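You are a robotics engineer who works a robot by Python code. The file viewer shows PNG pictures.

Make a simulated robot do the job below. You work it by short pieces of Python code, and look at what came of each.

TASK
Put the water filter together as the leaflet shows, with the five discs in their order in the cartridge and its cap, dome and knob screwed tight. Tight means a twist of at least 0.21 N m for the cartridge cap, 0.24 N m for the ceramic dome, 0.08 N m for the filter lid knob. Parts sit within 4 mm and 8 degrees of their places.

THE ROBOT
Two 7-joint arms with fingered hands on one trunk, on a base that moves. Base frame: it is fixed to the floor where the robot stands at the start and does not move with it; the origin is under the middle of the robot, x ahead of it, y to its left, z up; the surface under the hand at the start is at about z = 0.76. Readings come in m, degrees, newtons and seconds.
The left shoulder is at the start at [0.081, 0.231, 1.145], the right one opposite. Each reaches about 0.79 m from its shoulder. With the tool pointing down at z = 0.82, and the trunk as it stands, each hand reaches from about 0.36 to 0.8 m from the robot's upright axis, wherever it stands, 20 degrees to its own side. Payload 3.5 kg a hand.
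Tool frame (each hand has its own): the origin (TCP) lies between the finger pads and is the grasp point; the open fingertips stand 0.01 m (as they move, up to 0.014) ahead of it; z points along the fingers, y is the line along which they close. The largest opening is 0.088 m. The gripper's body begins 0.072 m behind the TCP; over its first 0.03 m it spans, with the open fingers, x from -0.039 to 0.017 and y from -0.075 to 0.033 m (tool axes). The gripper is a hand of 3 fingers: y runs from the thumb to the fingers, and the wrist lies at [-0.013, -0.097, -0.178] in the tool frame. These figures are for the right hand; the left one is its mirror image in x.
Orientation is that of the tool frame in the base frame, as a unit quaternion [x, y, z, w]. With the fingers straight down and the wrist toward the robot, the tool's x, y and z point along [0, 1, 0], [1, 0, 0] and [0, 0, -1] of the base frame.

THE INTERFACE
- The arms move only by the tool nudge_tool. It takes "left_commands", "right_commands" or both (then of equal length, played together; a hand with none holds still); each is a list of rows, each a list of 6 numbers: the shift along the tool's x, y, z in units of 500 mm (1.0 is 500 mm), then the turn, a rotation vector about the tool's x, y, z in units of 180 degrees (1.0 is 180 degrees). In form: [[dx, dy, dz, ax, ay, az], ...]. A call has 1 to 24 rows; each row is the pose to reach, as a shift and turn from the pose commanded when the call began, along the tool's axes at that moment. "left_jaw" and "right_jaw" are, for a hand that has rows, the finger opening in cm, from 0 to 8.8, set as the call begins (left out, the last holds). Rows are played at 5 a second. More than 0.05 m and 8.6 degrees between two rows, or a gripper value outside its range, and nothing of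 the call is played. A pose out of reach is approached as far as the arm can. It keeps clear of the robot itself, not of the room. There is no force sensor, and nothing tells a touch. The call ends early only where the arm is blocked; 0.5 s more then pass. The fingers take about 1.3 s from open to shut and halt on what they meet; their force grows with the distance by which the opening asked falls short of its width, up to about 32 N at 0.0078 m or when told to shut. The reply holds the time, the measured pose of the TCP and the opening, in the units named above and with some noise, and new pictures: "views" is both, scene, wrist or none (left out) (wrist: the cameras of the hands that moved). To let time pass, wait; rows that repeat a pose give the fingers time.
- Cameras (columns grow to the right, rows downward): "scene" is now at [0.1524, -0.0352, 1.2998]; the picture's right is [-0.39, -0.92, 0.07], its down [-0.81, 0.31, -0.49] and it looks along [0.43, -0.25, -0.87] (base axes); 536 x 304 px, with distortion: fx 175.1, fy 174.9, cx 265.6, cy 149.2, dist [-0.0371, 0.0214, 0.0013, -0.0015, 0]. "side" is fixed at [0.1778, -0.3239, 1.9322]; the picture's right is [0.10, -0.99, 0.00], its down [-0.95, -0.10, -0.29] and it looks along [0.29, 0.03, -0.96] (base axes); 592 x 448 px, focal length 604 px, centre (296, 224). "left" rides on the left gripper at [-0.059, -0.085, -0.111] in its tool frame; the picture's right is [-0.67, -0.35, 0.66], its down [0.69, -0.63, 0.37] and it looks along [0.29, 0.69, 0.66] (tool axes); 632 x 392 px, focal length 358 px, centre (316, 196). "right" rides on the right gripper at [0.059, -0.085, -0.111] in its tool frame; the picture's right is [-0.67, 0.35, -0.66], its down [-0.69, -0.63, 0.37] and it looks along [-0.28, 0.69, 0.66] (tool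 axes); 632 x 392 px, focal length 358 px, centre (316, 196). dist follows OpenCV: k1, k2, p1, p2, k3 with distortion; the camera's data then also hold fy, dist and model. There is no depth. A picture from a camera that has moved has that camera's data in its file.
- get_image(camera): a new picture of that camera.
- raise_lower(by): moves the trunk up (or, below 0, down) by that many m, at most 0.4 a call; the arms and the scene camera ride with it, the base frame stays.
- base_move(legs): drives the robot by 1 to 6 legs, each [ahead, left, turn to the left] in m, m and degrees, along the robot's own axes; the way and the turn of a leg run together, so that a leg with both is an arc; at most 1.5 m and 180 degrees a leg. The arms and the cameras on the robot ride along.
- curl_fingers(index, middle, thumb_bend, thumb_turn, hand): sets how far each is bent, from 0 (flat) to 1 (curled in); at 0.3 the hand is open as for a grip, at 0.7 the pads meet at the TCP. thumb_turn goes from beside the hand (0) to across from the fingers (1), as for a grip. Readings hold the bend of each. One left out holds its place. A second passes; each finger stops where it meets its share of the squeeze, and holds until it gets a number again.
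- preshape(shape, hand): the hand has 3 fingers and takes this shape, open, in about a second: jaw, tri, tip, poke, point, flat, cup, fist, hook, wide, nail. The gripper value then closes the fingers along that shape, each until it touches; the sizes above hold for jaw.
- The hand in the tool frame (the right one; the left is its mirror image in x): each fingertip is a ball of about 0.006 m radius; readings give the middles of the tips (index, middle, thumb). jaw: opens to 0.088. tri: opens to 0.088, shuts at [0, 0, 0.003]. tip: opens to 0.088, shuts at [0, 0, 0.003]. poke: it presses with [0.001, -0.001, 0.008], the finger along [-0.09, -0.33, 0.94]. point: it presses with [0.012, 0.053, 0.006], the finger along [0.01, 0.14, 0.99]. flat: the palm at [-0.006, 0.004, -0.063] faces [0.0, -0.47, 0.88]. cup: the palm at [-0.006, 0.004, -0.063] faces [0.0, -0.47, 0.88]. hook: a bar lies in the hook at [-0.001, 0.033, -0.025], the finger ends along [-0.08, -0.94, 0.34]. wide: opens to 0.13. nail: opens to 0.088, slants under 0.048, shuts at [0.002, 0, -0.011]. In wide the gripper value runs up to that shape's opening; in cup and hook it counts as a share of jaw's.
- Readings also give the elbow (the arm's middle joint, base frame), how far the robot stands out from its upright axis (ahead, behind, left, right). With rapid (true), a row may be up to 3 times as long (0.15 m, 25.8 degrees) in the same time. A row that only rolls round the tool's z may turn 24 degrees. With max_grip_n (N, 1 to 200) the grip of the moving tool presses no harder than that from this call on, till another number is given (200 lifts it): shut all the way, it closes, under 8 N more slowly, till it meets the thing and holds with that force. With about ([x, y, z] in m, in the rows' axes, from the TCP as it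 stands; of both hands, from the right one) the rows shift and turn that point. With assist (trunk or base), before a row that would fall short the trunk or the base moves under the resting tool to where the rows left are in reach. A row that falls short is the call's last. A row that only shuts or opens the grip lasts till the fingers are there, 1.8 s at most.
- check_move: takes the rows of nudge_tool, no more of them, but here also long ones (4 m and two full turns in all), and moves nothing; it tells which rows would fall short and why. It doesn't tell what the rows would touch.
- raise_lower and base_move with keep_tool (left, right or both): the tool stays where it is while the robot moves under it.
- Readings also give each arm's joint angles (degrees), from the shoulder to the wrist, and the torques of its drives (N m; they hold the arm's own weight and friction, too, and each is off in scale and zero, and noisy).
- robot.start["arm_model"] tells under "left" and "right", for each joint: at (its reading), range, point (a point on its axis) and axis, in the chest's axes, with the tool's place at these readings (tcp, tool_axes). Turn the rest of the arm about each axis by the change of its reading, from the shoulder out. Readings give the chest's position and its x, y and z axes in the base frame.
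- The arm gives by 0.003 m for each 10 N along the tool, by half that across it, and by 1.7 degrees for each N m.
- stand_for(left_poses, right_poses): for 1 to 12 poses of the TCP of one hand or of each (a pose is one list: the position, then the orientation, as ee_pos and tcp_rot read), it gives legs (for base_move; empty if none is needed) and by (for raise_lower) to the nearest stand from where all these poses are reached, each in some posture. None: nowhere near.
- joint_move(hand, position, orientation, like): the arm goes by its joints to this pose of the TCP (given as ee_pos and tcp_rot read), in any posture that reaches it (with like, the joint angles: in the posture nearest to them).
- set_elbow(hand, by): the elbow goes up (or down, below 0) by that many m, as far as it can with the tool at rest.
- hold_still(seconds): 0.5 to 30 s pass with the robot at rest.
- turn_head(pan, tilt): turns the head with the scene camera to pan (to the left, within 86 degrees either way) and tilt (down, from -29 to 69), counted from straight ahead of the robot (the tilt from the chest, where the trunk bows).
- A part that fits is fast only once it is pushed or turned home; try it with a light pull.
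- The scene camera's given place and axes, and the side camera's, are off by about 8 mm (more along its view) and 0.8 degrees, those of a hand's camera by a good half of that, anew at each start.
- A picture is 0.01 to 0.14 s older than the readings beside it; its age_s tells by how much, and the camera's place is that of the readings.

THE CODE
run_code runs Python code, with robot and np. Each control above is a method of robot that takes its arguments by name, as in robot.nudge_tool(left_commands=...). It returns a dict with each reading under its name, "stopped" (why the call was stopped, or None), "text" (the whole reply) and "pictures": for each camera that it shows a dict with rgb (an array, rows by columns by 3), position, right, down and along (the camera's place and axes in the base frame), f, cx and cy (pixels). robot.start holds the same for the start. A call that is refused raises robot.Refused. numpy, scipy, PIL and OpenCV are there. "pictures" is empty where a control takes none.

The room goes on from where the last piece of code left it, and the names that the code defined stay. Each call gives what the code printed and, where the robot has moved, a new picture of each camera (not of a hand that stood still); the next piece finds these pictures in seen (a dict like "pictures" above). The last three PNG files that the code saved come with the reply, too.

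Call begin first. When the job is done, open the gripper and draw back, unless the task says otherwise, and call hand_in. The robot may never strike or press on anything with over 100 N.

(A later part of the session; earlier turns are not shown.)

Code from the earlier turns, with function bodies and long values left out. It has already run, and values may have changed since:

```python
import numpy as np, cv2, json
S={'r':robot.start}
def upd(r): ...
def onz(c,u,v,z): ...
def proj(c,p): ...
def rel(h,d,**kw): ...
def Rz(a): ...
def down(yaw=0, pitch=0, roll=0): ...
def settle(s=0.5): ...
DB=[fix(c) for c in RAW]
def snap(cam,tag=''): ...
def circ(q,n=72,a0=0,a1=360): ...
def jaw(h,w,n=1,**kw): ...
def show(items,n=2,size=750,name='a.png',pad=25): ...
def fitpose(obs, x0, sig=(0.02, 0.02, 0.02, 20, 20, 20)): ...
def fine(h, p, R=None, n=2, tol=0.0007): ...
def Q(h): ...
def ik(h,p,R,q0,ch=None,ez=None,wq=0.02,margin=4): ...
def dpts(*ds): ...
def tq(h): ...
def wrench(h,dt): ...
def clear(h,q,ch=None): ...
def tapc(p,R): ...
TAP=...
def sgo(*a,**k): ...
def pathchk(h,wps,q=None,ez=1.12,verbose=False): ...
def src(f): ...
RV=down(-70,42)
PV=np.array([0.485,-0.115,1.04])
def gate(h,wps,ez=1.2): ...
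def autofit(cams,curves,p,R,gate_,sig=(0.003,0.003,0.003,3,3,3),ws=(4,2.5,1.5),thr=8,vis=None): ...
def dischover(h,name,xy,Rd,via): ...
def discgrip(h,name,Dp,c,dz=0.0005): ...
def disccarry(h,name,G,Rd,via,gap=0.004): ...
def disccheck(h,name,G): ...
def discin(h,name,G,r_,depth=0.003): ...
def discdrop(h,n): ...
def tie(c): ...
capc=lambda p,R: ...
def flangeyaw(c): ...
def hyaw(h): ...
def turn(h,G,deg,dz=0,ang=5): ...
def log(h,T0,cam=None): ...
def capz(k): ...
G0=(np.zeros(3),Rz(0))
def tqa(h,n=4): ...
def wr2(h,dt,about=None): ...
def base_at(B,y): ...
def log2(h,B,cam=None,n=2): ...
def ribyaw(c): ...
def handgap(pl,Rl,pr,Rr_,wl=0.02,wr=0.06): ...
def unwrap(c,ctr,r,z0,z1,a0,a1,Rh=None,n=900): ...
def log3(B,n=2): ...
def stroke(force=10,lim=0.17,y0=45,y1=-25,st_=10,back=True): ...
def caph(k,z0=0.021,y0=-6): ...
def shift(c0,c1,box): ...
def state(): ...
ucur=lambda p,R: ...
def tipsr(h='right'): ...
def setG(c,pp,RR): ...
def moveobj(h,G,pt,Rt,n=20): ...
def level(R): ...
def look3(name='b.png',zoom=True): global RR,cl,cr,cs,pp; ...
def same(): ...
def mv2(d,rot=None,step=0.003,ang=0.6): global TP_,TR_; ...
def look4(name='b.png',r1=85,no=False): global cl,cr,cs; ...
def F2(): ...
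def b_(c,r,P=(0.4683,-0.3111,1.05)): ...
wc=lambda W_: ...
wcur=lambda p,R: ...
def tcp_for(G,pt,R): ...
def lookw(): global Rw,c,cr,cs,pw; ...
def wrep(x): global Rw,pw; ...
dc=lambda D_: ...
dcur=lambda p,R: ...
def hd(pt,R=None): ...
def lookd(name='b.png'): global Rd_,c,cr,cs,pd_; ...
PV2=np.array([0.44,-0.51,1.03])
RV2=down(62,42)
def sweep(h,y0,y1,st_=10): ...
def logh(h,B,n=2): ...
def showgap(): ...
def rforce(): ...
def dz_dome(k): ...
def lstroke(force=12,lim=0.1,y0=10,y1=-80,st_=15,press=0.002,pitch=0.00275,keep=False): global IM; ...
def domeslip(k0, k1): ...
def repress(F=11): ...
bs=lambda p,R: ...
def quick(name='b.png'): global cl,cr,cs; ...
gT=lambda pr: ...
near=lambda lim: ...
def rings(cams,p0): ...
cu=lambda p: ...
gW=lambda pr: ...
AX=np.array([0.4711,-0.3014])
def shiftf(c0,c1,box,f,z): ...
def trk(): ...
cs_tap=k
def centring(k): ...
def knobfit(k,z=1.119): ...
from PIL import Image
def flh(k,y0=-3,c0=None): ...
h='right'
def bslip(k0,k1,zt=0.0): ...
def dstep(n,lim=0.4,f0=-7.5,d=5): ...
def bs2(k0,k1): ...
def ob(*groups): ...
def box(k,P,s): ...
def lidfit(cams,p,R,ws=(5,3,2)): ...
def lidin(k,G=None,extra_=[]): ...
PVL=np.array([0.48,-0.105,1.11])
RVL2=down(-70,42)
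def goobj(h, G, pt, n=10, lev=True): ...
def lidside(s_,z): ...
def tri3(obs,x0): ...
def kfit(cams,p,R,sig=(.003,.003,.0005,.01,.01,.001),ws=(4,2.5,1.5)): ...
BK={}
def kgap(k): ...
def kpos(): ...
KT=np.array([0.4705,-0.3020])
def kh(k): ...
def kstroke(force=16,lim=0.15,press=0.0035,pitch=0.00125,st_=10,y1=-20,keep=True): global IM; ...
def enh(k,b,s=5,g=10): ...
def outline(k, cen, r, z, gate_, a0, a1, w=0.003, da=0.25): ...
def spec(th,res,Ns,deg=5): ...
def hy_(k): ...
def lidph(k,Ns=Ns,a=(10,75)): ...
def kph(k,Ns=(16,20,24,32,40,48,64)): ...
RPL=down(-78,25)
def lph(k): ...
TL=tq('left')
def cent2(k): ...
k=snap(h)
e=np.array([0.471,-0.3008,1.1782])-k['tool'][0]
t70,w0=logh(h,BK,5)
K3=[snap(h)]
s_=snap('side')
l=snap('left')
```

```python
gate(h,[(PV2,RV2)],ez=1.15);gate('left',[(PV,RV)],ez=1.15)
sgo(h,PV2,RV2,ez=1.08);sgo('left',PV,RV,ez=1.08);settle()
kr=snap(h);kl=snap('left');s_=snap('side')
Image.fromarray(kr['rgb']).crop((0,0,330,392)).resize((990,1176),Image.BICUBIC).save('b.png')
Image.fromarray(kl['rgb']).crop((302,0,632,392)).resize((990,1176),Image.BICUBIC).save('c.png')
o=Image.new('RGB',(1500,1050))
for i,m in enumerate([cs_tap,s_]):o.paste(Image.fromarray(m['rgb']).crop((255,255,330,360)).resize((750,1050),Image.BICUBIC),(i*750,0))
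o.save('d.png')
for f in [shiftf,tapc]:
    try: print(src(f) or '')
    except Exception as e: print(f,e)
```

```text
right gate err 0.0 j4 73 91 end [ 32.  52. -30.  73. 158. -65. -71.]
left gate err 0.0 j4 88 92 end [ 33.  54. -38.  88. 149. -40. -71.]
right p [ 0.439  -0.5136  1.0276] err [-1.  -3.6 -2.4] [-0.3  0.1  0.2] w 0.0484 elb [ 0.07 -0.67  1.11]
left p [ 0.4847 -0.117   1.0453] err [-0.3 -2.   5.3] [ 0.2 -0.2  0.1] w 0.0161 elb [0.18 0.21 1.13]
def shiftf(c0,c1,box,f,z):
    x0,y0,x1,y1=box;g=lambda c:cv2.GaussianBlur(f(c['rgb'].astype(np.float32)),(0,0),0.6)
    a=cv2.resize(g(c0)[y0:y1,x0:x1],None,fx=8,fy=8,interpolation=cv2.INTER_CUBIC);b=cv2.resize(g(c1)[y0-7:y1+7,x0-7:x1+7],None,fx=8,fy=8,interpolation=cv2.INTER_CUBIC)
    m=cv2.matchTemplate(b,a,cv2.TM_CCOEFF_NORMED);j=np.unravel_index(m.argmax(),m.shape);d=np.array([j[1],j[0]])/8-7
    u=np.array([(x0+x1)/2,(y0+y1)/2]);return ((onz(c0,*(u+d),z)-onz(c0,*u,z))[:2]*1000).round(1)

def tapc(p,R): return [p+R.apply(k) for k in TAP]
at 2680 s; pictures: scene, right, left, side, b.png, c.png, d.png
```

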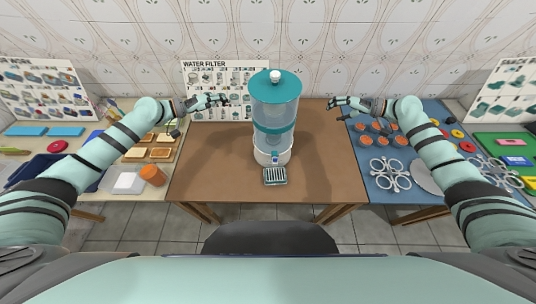

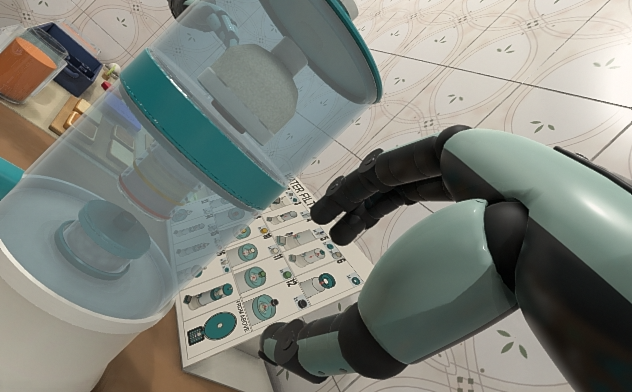

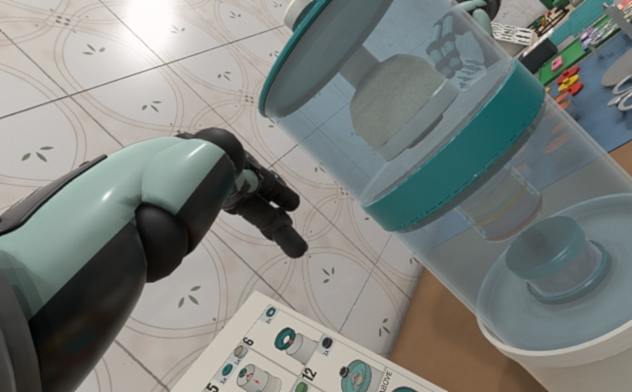

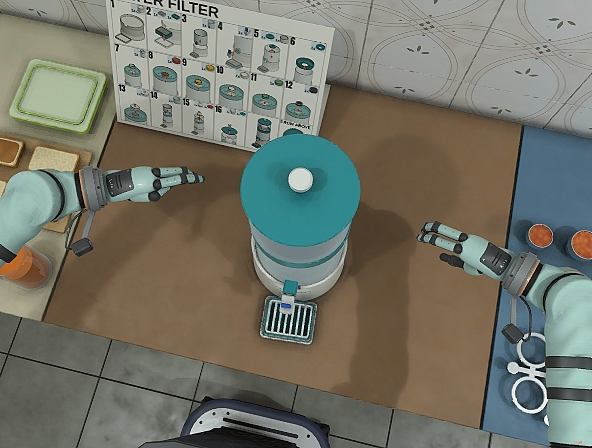

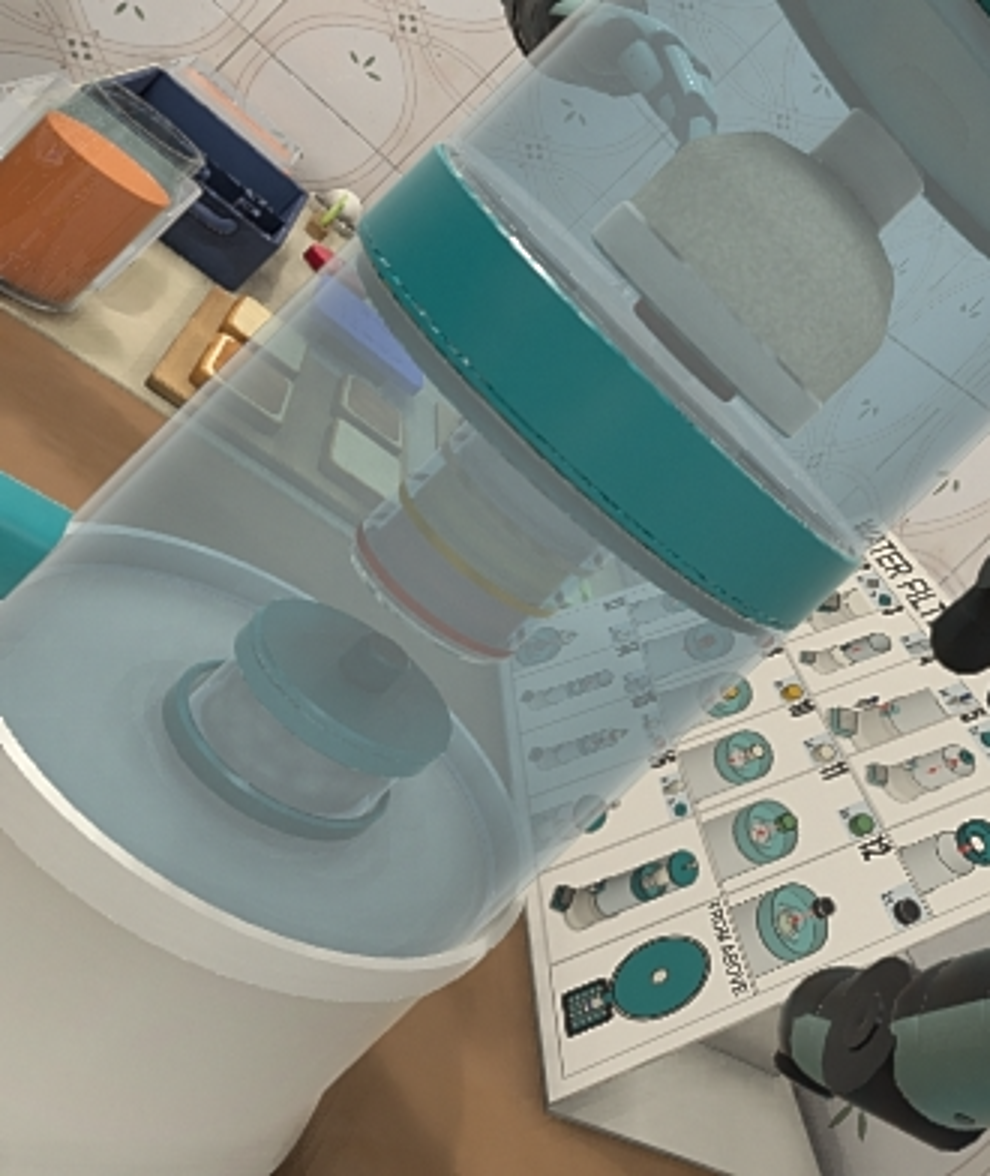

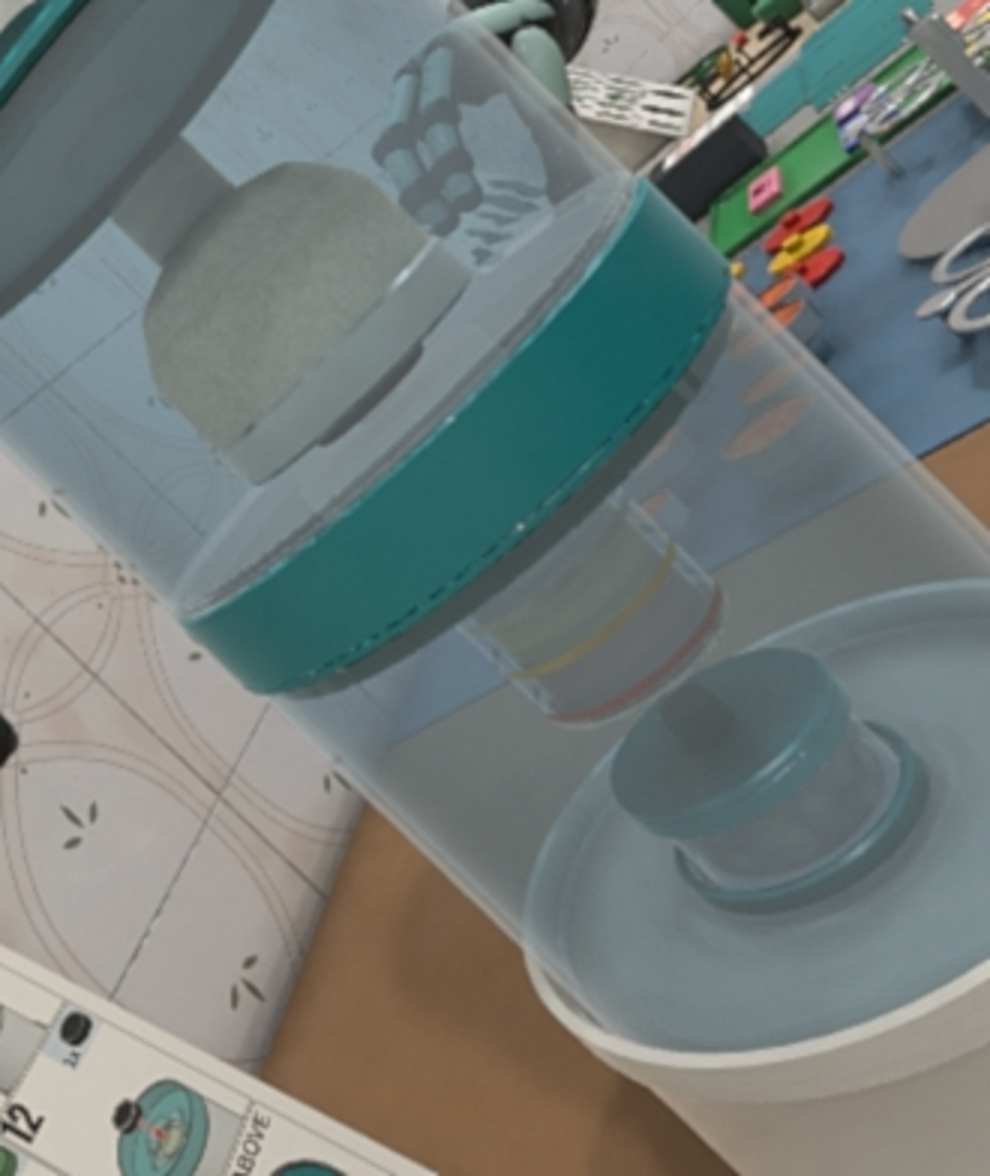

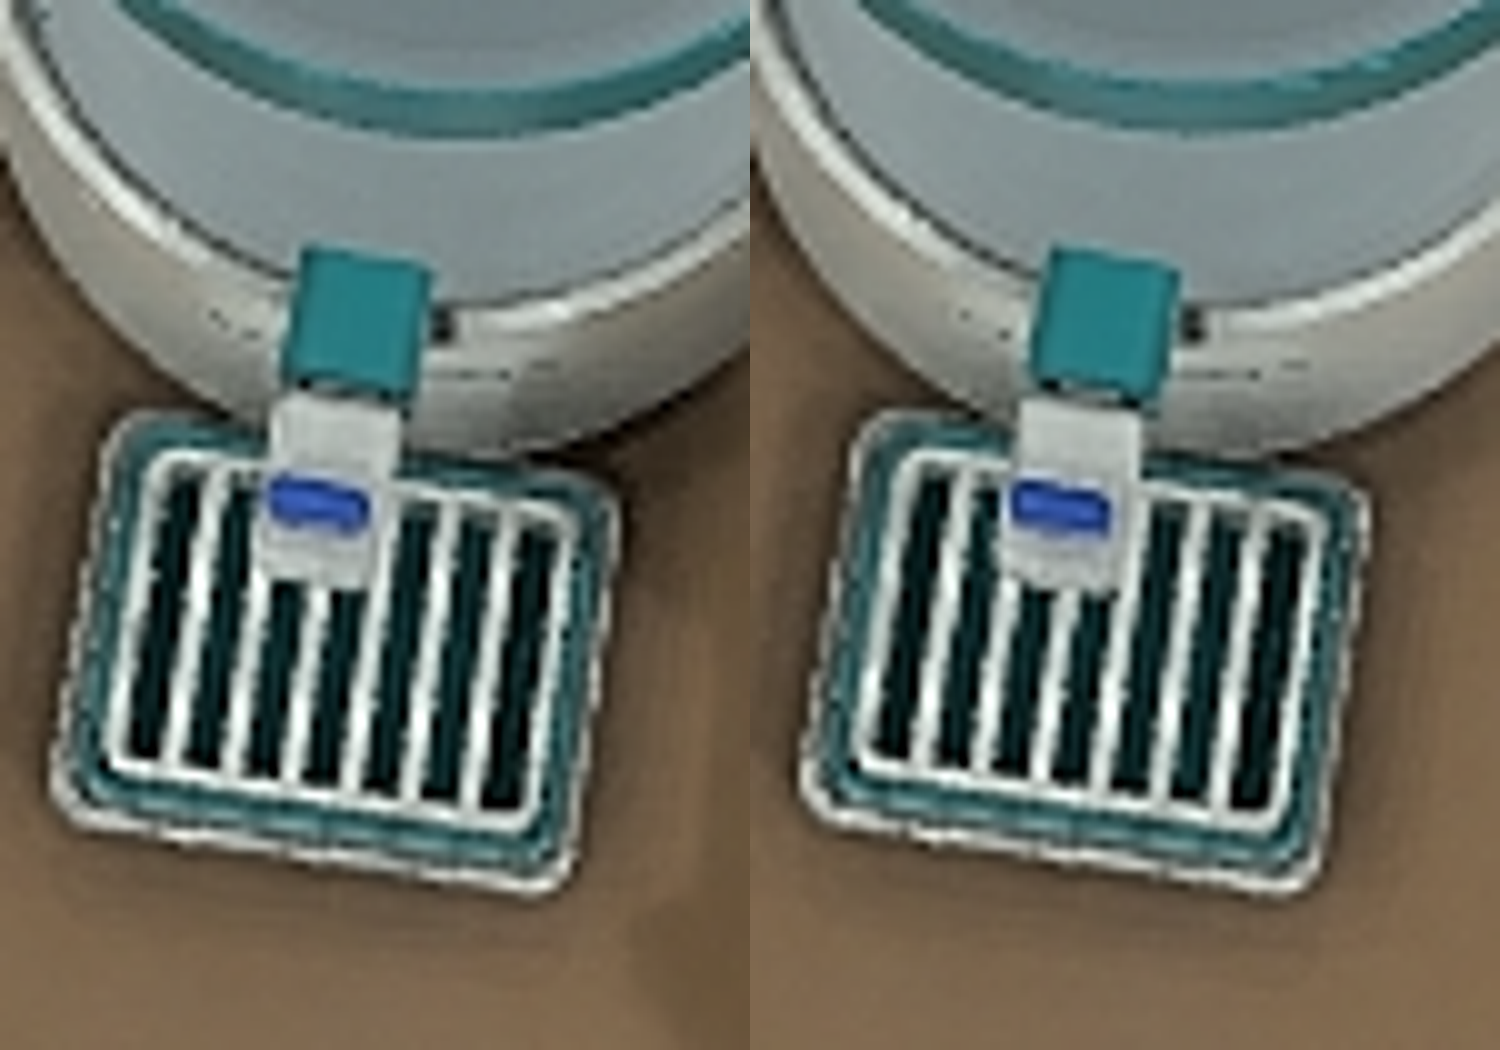

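```python
fB=lambda a:a[...,2]-a[...,0];fT=lambda a:a[...,1]-a[...,0];fG=lambda a:a.mean(2)
print('lever',shiftf(cs_tap,s_,(278,300,295,311),fB,0.915),'socket',shiftf(cs_tap,s_,(280,277,301,292),fT,0.9),'tray',shiftf(cs_tap,s_,(260,320,320,346),fG,0.775))
SD=[c for c in DB if c['cam']=='side'];print(len(SD),[c['id'] for c in SD])
print([np.round(t,4).tolist() for t in TAP][:3] if len(TAP[0])<12 else [ (t.min(0).round(4),t.max(0).round(4)) for t in TAP])
sel=[SD[int(i)] for i in np.linspace(8,len(SD)-1,18)]
o=Image.new('RGB',(1500,1050))
for i,m in enumerate(sel):o.paste(Image.fromarray(m['rgb']).crop((265,265,325,349)).resize((250,350),Image.BICUBIC),((i%6)*250,(i//6)*350))
o.save('d.png');print([m['id'] for m in sel])
```

```text
lever [-1.   1.2] socket [-0.3  0.6] tray [-0.   0.2]
173 [22, 66, 70, 80, 85, 88, 91, 96, 101, 113, 121, 141, 143, 145, 147, 149, 151, 153, 156, 157, 159, 161, 165, 170, 172, 176, 195, 214, 221, 223, 225, 229, 232, 235, 240, 244, 254, 257, 260, 263, 266, 271, 279, 282, 285, 288, 291, 294, 299, 306, 309, 312, 314, 318, 325, 328, 331, 333, 337, 343, 346, 349, 352, 354, 358, 366, 369, 372, 375, 377, 384, 391, 394, 423, 425, 426, 432, 536, 538, 539, 542, 543, 544, 545, 547, 549, 551, 553, 554, 558, 565, 566, 570, 572, 581, 584, 587, 590, 593, 596, 599, 601, 605, 608, 611, 614, 617, 620, 623, 629, 632, 637, 642, 644, 652, 655, 658, 661, 664, 667, 672, 674, 681, 689, 697, 703, 706, 708, 711, 714, 716, 718, 719, 725, 794, 798, 801, 804, 812, 813, 814, 815, 816, 817, 818, 819, 820, 821, 826, 827, 830, 832, 842, 855, 889, 890, 900, 908, 928, 931, 934, 938, 940, 948, 954, 1034, 1068, 1078, 1079, 1080, 1081, 1088, 1093]
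[(array([-0.015 , -0.0105, -0.0105]), array([0.015 , 0.0105, 0.0105])), (array([ 0.015 , -0.0058, -0.0058]), array([0.0355, 0.0058, 0.0058])), (array([-0.0095, -0.008 ,  0.0105]), array([-0.003,  0.008,  0.034])), (array([-0.012 , -0.006 , -0.0255]), array([ 0.    ,  0.006 , -0.0255]))]
[101, 153, 214, 254, 291, 331, 366, 426, 549, 581, 611, 652, 689, 725, 817, 842, 940, 1093]
at 2680 s; pictures: d.png
```

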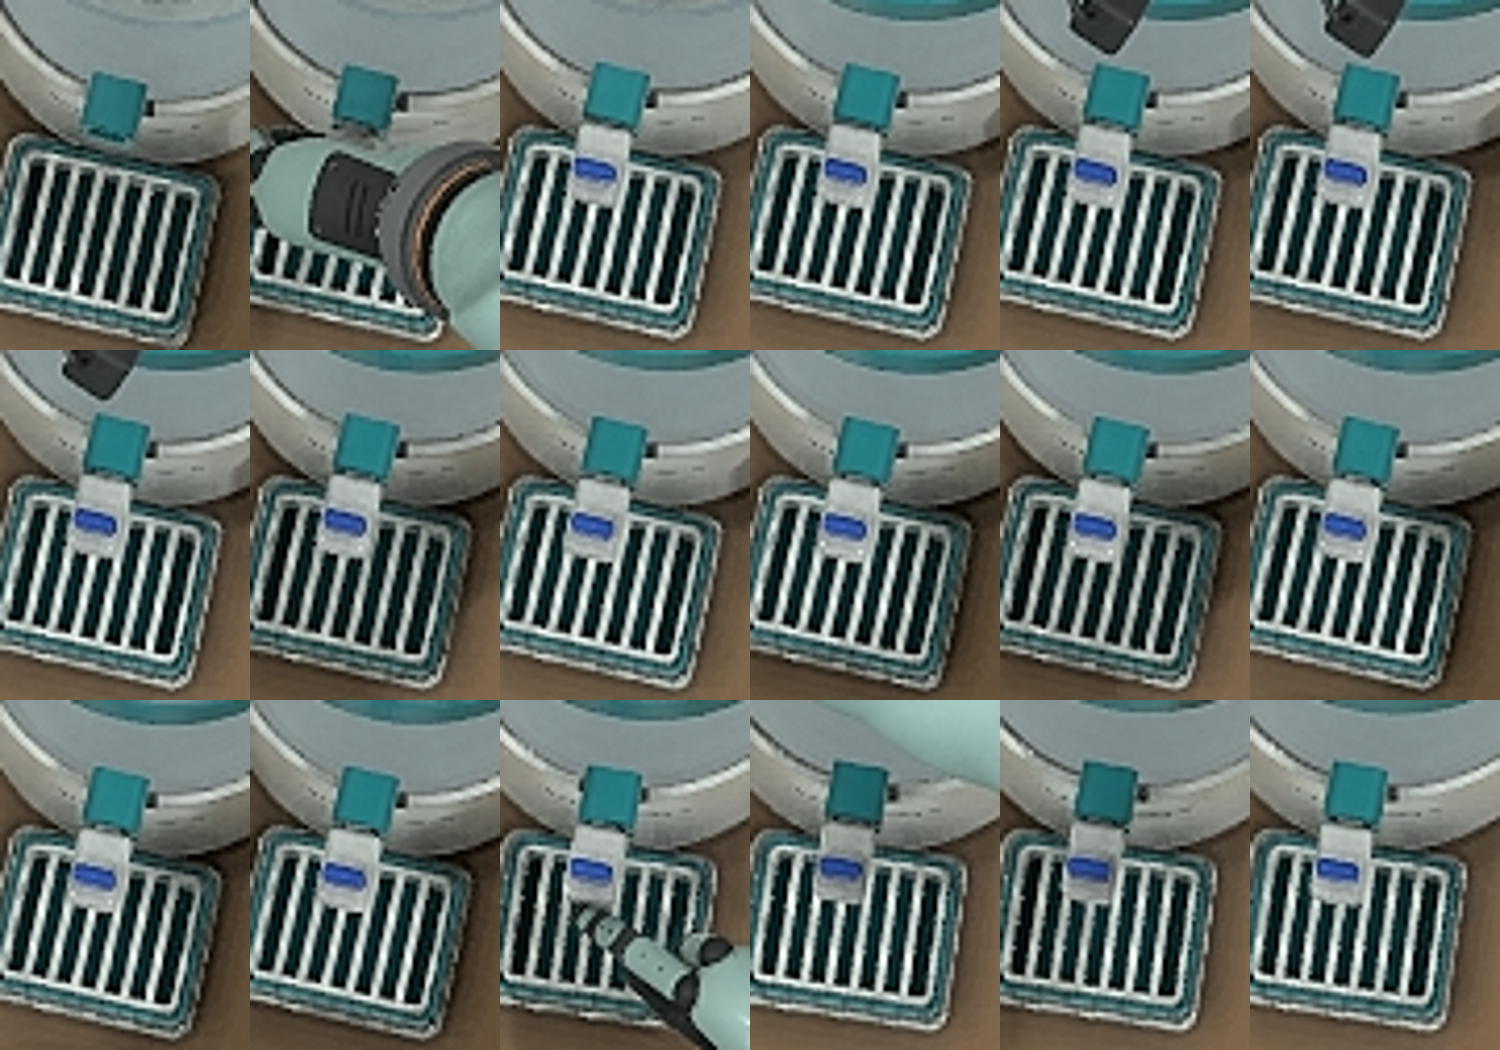

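```python
b,c_,t_=cent2(s_)
tr=onz(s_,288.45,318.4,0.776)[:2];lv=onz(s_,285.5,305.5,0.917)[:2];so=onz(s_,290.4,286.9,0.900)[:2]
u=(tr-b)/np.linalg.norm(tr-b);n=np.array([u[1],-u[0]])
print('tray',tr,'heading',np.degrees(np.arctan2(-u[1],-u[0])),np.linalg.norm(tr-b))
for nm,p_ in(('socket',so),('lever',lv)): print(nm,p_,'along',((p_-b)@u).round(4),'side',((p_-b)@n*1000).round(1),n)
W=[(np.array([0.36,-0.48,1.0]),down(62,30)),(np.array([0.35,-0.42,0.93]),down(62,30))]
pathchk(h,W,ez=1.12)
```

```text
base [ 0.4723 -0.3017] collar-base [-1.1  0.5] lid-base [-1.3  2. ]
tray [ 0.3426 -0.2954] heading -2.7766263369036155 0.12977432679434073
socket [ 0.3791 -0.2957] along 0.0933 side 1.5 [0.0484 0.9988]
lever [ 0.3436 -0.291 ] along 0.129 side 4.5 [0.0484 0.9988]
right max err 0.0 j4 82 98 min clear (0.084, 'filter', 16) end [ 21.  53. -42.  97. 130. -38. -67.]
at 2680 s; pictures: none, as the robot has not moved
```

```python
W=[(np.array([0.38,-0.48,1.0]),down(62,25)),(np.array([0.375,-0.425,0.93]),down(62,25))]
gate(h,W,ez=1.12)
sgo(h,*W[0],ez=1.08);sgo(h,*W[1],ez=1.06);settle();T1=snap(h);print(Q(h))
Image.fromarray(T1['rgb']).crop((0,0,400,392)).resize((1200,1176),Image.BICUBIC).save('b.png')
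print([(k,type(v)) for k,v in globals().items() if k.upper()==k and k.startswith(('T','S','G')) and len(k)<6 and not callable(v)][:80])
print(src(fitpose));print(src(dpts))
```

```text
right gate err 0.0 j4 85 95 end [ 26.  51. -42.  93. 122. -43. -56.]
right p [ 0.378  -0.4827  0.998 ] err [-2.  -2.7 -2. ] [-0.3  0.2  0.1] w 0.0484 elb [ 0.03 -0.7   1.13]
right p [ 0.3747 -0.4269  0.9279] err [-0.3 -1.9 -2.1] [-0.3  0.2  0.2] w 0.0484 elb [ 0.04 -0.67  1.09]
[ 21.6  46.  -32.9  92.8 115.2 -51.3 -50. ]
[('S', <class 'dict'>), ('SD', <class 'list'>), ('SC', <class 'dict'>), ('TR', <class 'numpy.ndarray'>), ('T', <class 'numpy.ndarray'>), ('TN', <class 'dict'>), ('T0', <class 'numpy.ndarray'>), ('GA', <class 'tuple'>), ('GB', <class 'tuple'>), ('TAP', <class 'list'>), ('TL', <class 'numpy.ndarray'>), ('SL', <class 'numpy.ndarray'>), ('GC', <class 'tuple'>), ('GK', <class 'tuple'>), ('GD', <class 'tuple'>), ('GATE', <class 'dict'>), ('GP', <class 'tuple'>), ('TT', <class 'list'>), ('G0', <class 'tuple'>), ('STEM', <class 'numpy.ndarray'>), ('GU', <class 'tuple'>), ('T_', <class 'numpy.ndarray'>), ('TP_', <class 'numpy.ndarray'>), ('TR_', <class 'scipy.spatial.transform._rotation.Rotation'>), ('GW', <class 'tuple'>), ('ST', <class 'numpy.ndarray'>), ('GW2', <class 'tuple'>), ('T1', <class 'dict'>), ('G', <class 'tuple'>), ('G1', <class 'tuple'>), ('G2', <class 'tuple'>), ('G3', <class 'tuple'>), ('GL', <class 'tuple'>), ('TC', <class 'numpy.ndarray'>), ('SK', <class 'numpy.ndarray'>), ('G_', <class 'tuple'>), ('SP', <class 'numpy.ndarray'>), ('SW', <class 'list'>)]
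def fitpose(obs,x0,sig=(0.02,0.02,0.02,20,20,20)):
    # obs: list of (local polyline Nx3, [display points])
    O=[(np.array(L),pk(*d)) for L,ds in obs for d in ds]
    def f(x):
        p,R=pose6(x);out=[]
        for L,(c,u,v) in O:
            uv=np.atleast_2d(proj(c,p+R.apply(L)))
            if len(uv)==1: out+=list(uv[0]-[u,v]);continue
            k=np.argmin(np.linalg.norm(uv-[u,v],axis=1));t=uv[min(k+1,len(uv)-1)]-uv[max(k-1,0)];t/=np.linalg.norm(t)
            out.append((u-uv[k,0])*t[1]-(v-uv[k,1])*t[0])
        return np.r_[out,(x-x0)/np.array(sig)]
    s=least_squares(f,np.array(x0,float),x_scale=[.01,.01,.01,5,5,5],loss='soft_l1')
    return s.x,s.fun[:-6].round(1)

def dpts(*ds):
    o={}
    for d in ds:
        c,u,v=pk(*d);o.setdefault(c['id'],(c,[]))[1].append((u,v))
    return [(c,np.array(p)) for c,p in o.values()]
at 2685 s; pictures: scene, right, side, b.png
```

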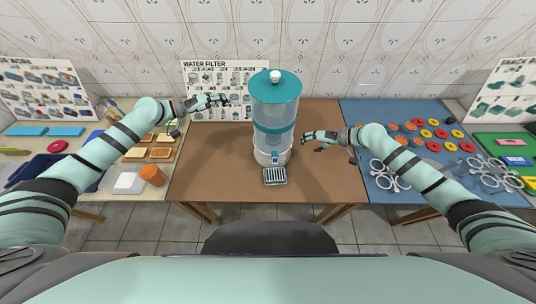

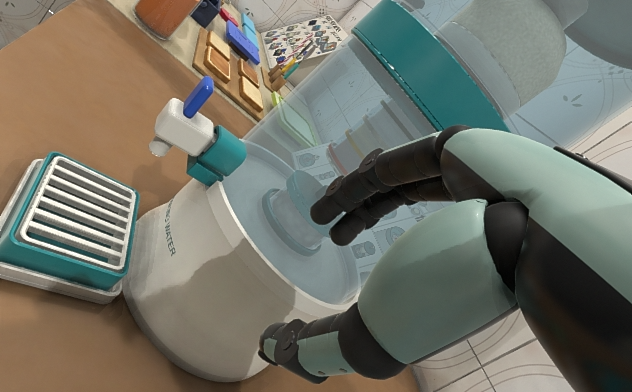

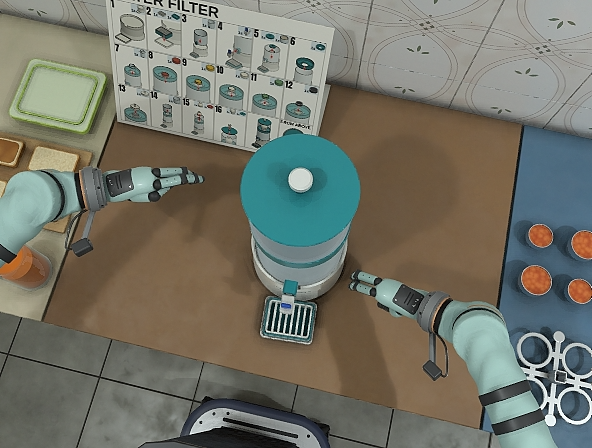

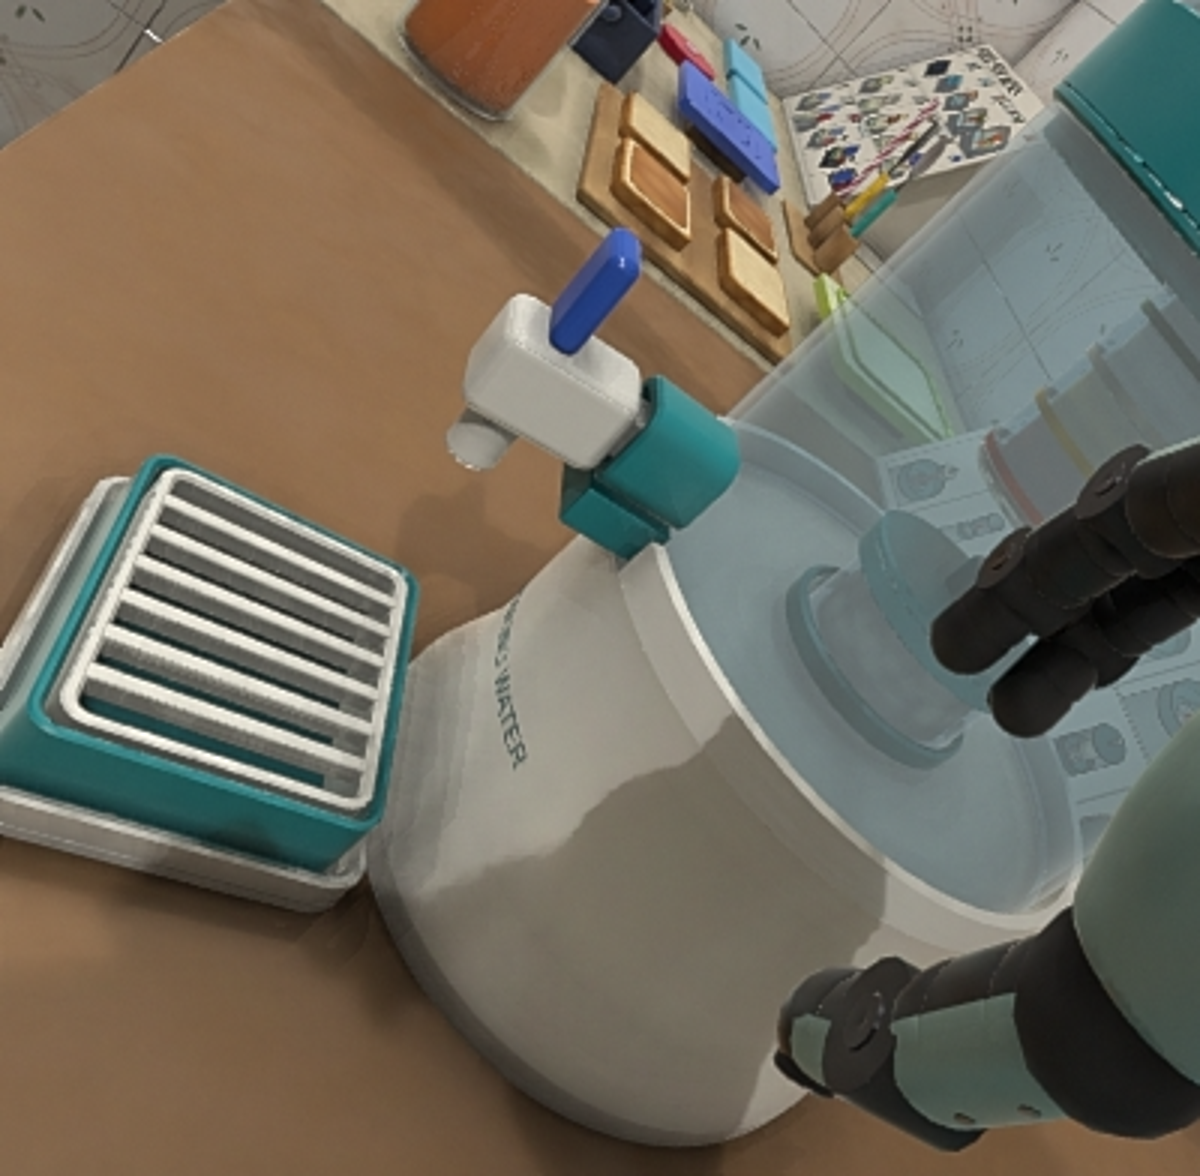

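```python
L=[]
for c in DB:
    if c['cam'] in('left','right') and c['id']>135:
        P=np.array([0.366,-0.299,0.887]);d=P-c['position'];dist=np.linalg.norm(d)
        if d@c['along']>0 and dist<0.24:
            uv=np.ravel(proj(c,P));H,W_=c['rgb'].shape[:2]
            if 25<uv[0]<W_-25 and 25<uv[1]<H-25: L.append((c['id'],c['cam'],round(float(dist),3),round(float(d[0]/dist),2),round(float(d[2]/dist),2)))
print(L)
ids=[l[0] for l in L];sel=[ids[int(i)] for i in np.linspace(0,len(ids)-1,min(12,len(ids)))]
show([(DB[i],[],box(DB[i],np.array([0.362,-0.299,0.887]),60),'no') for i in sel],n=4,size=390,name='b.png');print(sel)
```

```text
[(140, 'right', 0.18, 0.83, -0.43), (184, 'left', 0.195, -0.11, -0.99), (185, 'left', 0.195, -0.11, -0.99), (193, 'left', 0.178, -0.13, -0.99), (809, 'right', 0.218, 0.89, -0.14), (810, 'right', 0.218, 0.89, -0.13), (811, 'right', 0.217, 0.89, -0.14)]
[140, 184, 185, 193, 809, 810, 811]
at 2685 s; pictures: b.png
```

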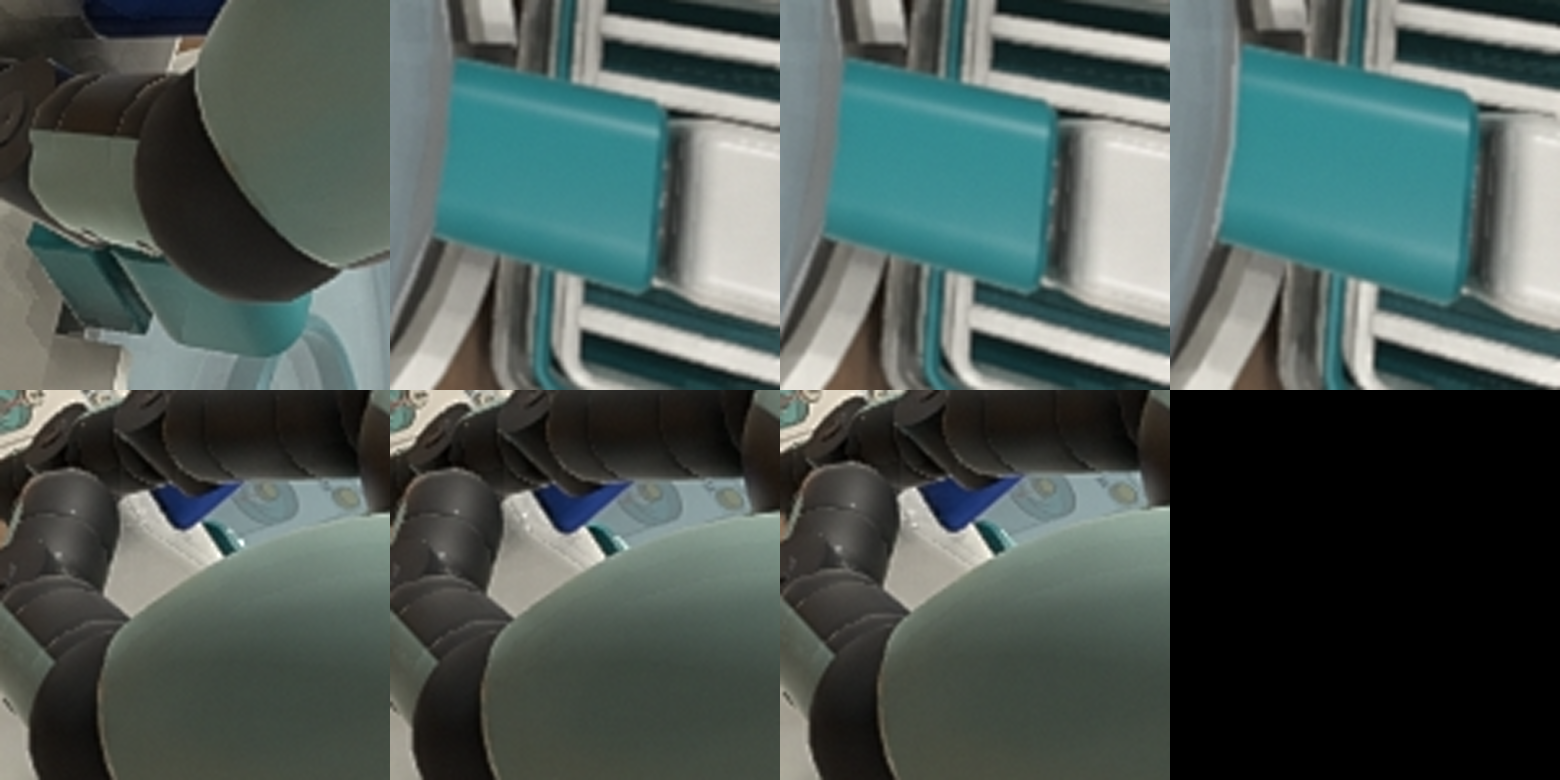

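```python
bd=onz(s_,286.6,304.2,0.8955)[:2];print('body',bd,'along',((bd-b)@u).round(4),'side',((bd-b)@n*1000).round(1))
r=upd(robot.preshape(shape='point',hand='left'));settle(1);print(S['r']['left_fingertips'])
TIP=np.array(S['r']['left_fingertips'][0])
RP=down(-60,26)
def tcp_for(tip,R=RP): return np.array(tip)-R.apply(TIP)
W=[(tcp_for([0.37,-0.19,1.0]),RP),(tcp_for([0.353,-0.255,0.95]),RP),(tcp_for([0.353,-0.26,0.886]),RP),(tcp_for([0.353,-0.28,0.886]),RP),(tcp_for([0.32,-0.27,0.886]),RP),(tcp_for([0.33,-0.295,0.886]),RP)]
q=pathchk('left',W,ez=1.12,verbose=True)
for w_ in W[2:]:
    print([ (w_[0]+RP.apply(t)).round(3).tolist() for t in S['r']['left_fingertips']],(w_[0]+RP.apply([-0.062,-0.093,-0.119])).round(3))
print(S['r']['chest position'],S['r']['stands out'])
```

```text
body [ 0.3495 -0.2921] along 0.1231 side 3.7
[[-0.0125, 0.0524, 0.0003], [0.0086, -0.0065, -0.0479], [-0.0147, 0.0257, -0.0222]]
[ 0.453 -0.122  1.024] 0.0 [ 26.  54. -34.  98. 128. -35. -56.] [0.16 0.22 1.13] (0.105, 'filter', 16)
[ 0.421 -0.129  1.009] 0.0 [ 23.  55. -36. 106. 108. -29. -40.] [0.15 0.23 1.13] (0.1, 'filter', 16)
[ 0.389 -0.136  0.993] 0.0 [ 19.  55. -37. 114.  84. -29. -17.] [0.13 0.24 1.12] (0.101, 'filter', 16)
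[ 0.357 -0.143  0.977] 0.0 [ 16.  55. -39. 121.  62. -32.   4.] [0.12 0.24 1.11] (0.106, 'filter', 16)
[ 0.352 -0.165  0.961] 0.0 [ 19.  54. -46. 119.  50. -29.  14.] [0.13 0.23 1.11] (0.092, 'filter', 16)
[ 0.346 -0.186  0.944] 0.0 [ 23.  52. -53. 117.  38. -27.  25.] [0.14 0.22 1.1 ] (0.08, 'filter', 16)
[ 0.34  -0.208  0.927] 0.0 [ 27.  49. -60. 115.  25. -26.  37.] [0.16 0.2  1.1 ] (0.07, 'filter', 16)
[ 0.34  -0.21   0.895] 0.0 [ 28.  48. -65. 109.  12. -21.  46.] [0.16 0.19 1.1 ] (0.068, 'filter', 16)
[ 0.34  -0.213  0.863] 0.0 [ 29.  45. -69. 103.  -1. -16.  57.] [0.17 0.18 1.09] (0.066, 'filter', 16)
[ 0.34  -0.233  0.863] 0.0 [ 33.  43. -74. 102. -10. -19.  70.] [0.19 0.17 1.09] (0.055, 'filter', 16)
[ 0.307 -0.223  0.863] 0.0 [ 33.  46. -79. 108. -20. -24.  82.] [0.18 0.18 1.1 ] (0.089, 'filter', 16)
[ 0.317 -0.248  0.863] 0.0 [ 40.  43. -85. 105. -22. -28.  91.] [0.21 0.16 1.11] (0.069, 'filter', 16)
left max err 0.0 j4 98 121 min clear (0.055, 'filter', 16) end [ 40.  43. -85. 105. -22. -28.  91.]
[[0.353, -0.26, 0.886], [0.334, -0.185, 0.904], [0.334, -0.232, 0.895]] [ 0.219 -0.126  0.929]
[[0.353, -0.28, 0.886], [0.334, -0.205, 0.904], [0.334, -0.252, 0.895]] [ 0.219 -0.146  0.929]
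[[0.32, -0.27, 0.886], [0.301, -0.195, 0.904], [0.301, -0.242, 0.895]] [ 0.186 -0.136  0.929]
[[0.33, -0.295, 0.886], [0.311, -0.22, 0.904], [0.311, -0.267, 0.895]] [ 0.196 -0.161  0.929]
[-0.0683, -0.2169, 1.2857] [0.535, 0.248, 0.53, 0.515]
at 2690 s; pictures: scene, left, side
```

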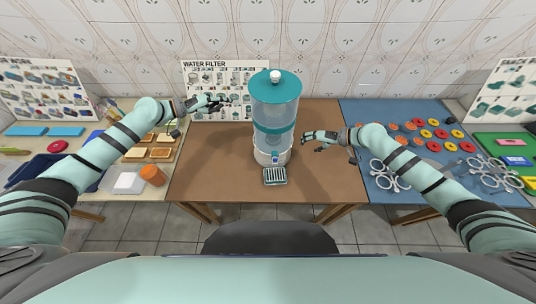

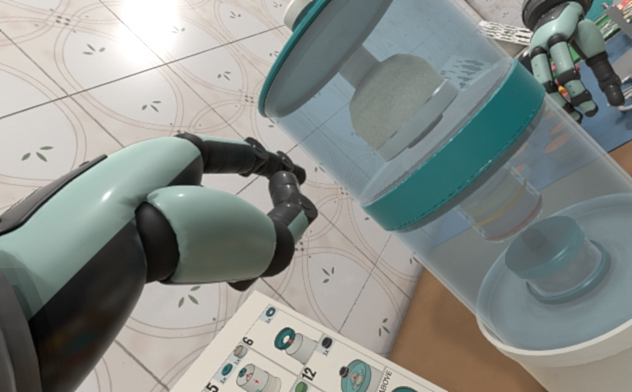

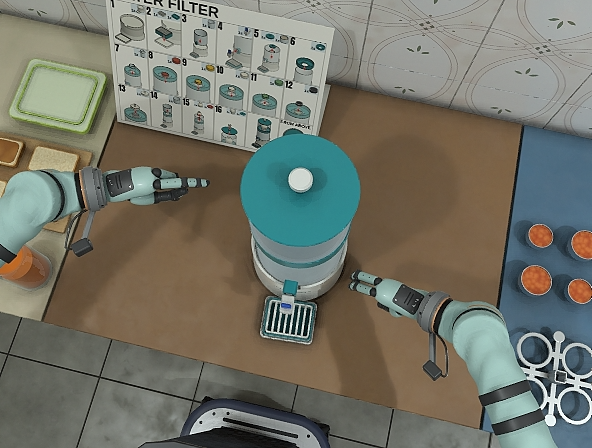

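```python
for yw,pt in [(-60,5),(-75,5),(-75,12),(-85,8),(-50,0)]:
    R_=down(yw,pt);q=Q('left');out=[]
    for tip in ([0.37,-0.19,1.0],[0.353,-0.26,0.886],[0.325,-0.295,0.886]):
        q,e,el=ik('left',tcp_for(tip,R_),R_,q,ez=1.07);out.append((q.round(0).tolist(),round(e,1),round(el[2],2),clear('left',q)[:2]))
    print(yw,pt);[print('   ',o) for o in out]
```

```text
-60 5
    ([21.0, 42.0, -28.0, 123.0, 76.0, -82.0, 22.0], np.float64(0.0), np.float64(1.08), (0.085, 'filter'))
    ([24.0, 35.0, -50.0, 108.0, 52.0, -60.0, 22.0], np.float64(0.0), np.float64(1.06), (0.047, 'filter'))
    ([29.0, 34.0, -59.0, 110.0, 44.0, -61.0, 36.0], np.float64(0.0), np.float64(1.06), (0.057, 'filter'))
-75 5
    ([26.0, 42.0, -27.0, 114.0, 91.0, -83.0, 1.0], np.float64(0.0), np.float64(1.09), (0.079, 'filter'))
    ([26.0, 34.0, -45.0, 101.0, 72.0, -62.0, -5.0], np.float64(0.0), np.float64(1.06), (0.038, 'filter'))
    ([30.0, 33.0, -54.0, 104.0, 64.0, -59.0, 6.0], np.float64(0.0), np.float64(1.06), (0.046, 'filter'))
-75 12
    ([22.0, 44.0, -27.0, 113.0, 92.0, -72.0, -8.0], np.float64(0.0), np.float64(1.09), (0.087, 'filter'))
    ([24.0, 36.0, -46.0, 99.0, 75.0, -50.0, -15.0], np.float64(0.0), np.float64(1.06), (0.044, 'filter'))
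    ([27.0, 35.0, -54.0, 103.0, 64.0, -46.0, -3.0], np.float64(0.0), np.float64(1.06), (0.05, 'filter'))
-85 8
    ([28.0, 42.0, -27.0, 107.0, 102.0, -82.0, -14.0], np.float64(0.0), np.float64(1.09), (0.077, 'filter'))
    ([28.0, 32.0, -43.0, 93.0, 87.0, -63.0, -25.0], np.float64(0.0), np.float64(1.06), (0.033, 'filter'))
    ([31.0, 32.0, -51.0, 97.0, 79.0, -57.0, -16.0], np.float64(0.0), np.float64(1.06), (0.039, 'filter'))
-50 0
    ([24.0, 40.0, -30.0, 126.0, 71.0, -94.0, 42.0], np.float64(0.0), np.float64(1.07), (0.082, 'filter'))
    ([27.0, 34.0, -54.0, 111.0, 46.0, -72.0, 44.0], np.float64(0.0), np.float64(1.06), (0.047, 'filter'))
    ([32.0, 31.0, -63.0, 112.0, 41.0, -75.0, 56.0], np.float64(0.0), np.float64(1.06), (0.059, 'filter'))
at 2690 s; pictures: none, as the robot has not moved
```

```python
RP=down(-62,8)
def tcp_for(tip): return np.array(tip)-RP.apply(TIP)
def tipw():
    k=snap('left');p,R=k['tool'];return p+R.apply(S['r']['left_fingertips'][0])
W=[(tcp_for([0.39,-0.16,1.03]),RP),(tcp_for([0.353,-0.22,0.98]),RP),(tcp_for([0.353,-0.258,0.93]),RP),(tcp_for([0.353,-0.264,0.886]),RP)]
gate('left',W,ez=1.08)
for w_ in W[:3]: sgo('left',*w_,ez=1.03,step=0.02)
sgo('left',W[3][0]+[0,0,-0.003],RP,ez=1.02,step=0.01)
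c=fine('left',W[3][0]);print(tipw(),Q('left'))
kr=snap(h);s1=snap('side')
Image.fromarray(kr['rgb']).crop((100,20,300,220)).resize((900,900),Image.BICUBIC).save('b.png')
Image.fromarray(s1['rgb']).crop((225,255,330,360)).resize((945,945),Image.BICUBIC).save('c.png')
```

```text
left gate err 0.0 j4 101 122 end [ 29.  40. -57. 107.  50. -49.  23.]
left p [ 0.3767 -0.1105  1.0253] err [ 0.  -2.2  2.3] [-0.1  0.3  0. ] w 0.0806 elb [0.21 0.25 1.29]
left p [ 0.3379 -0.1699  0.9767] err [-1.8 -1.6  3.7] [-0.1  0.2  0.1] w 0.0806 elb [0.22 0.21 1.21]
left p [ 0.3382 -0.2081  0.9257] err [-1.5 -1.8  2.7] [-0.1  0.2  0.1] w 0.0806 elb [0.23 0.18 1.16]
left p [ 0.3382 -0.2132  0.8785] err [-1.5 -0.9  2.5] [-0.1  0.2  0.1] w 0.0806 elb [0.22 0.17 1.13]
fine left [ 0.3389 -0.2115  0.8791] [-0.8  0.8  0.1]
[ 0.3523 -0.2632  0.8861] [ 43.4  46.3 -75.7 108.3  39.5 -39.1  42.6]
at 2700 s; pictures: scene, left, side, b.png, c.png
```

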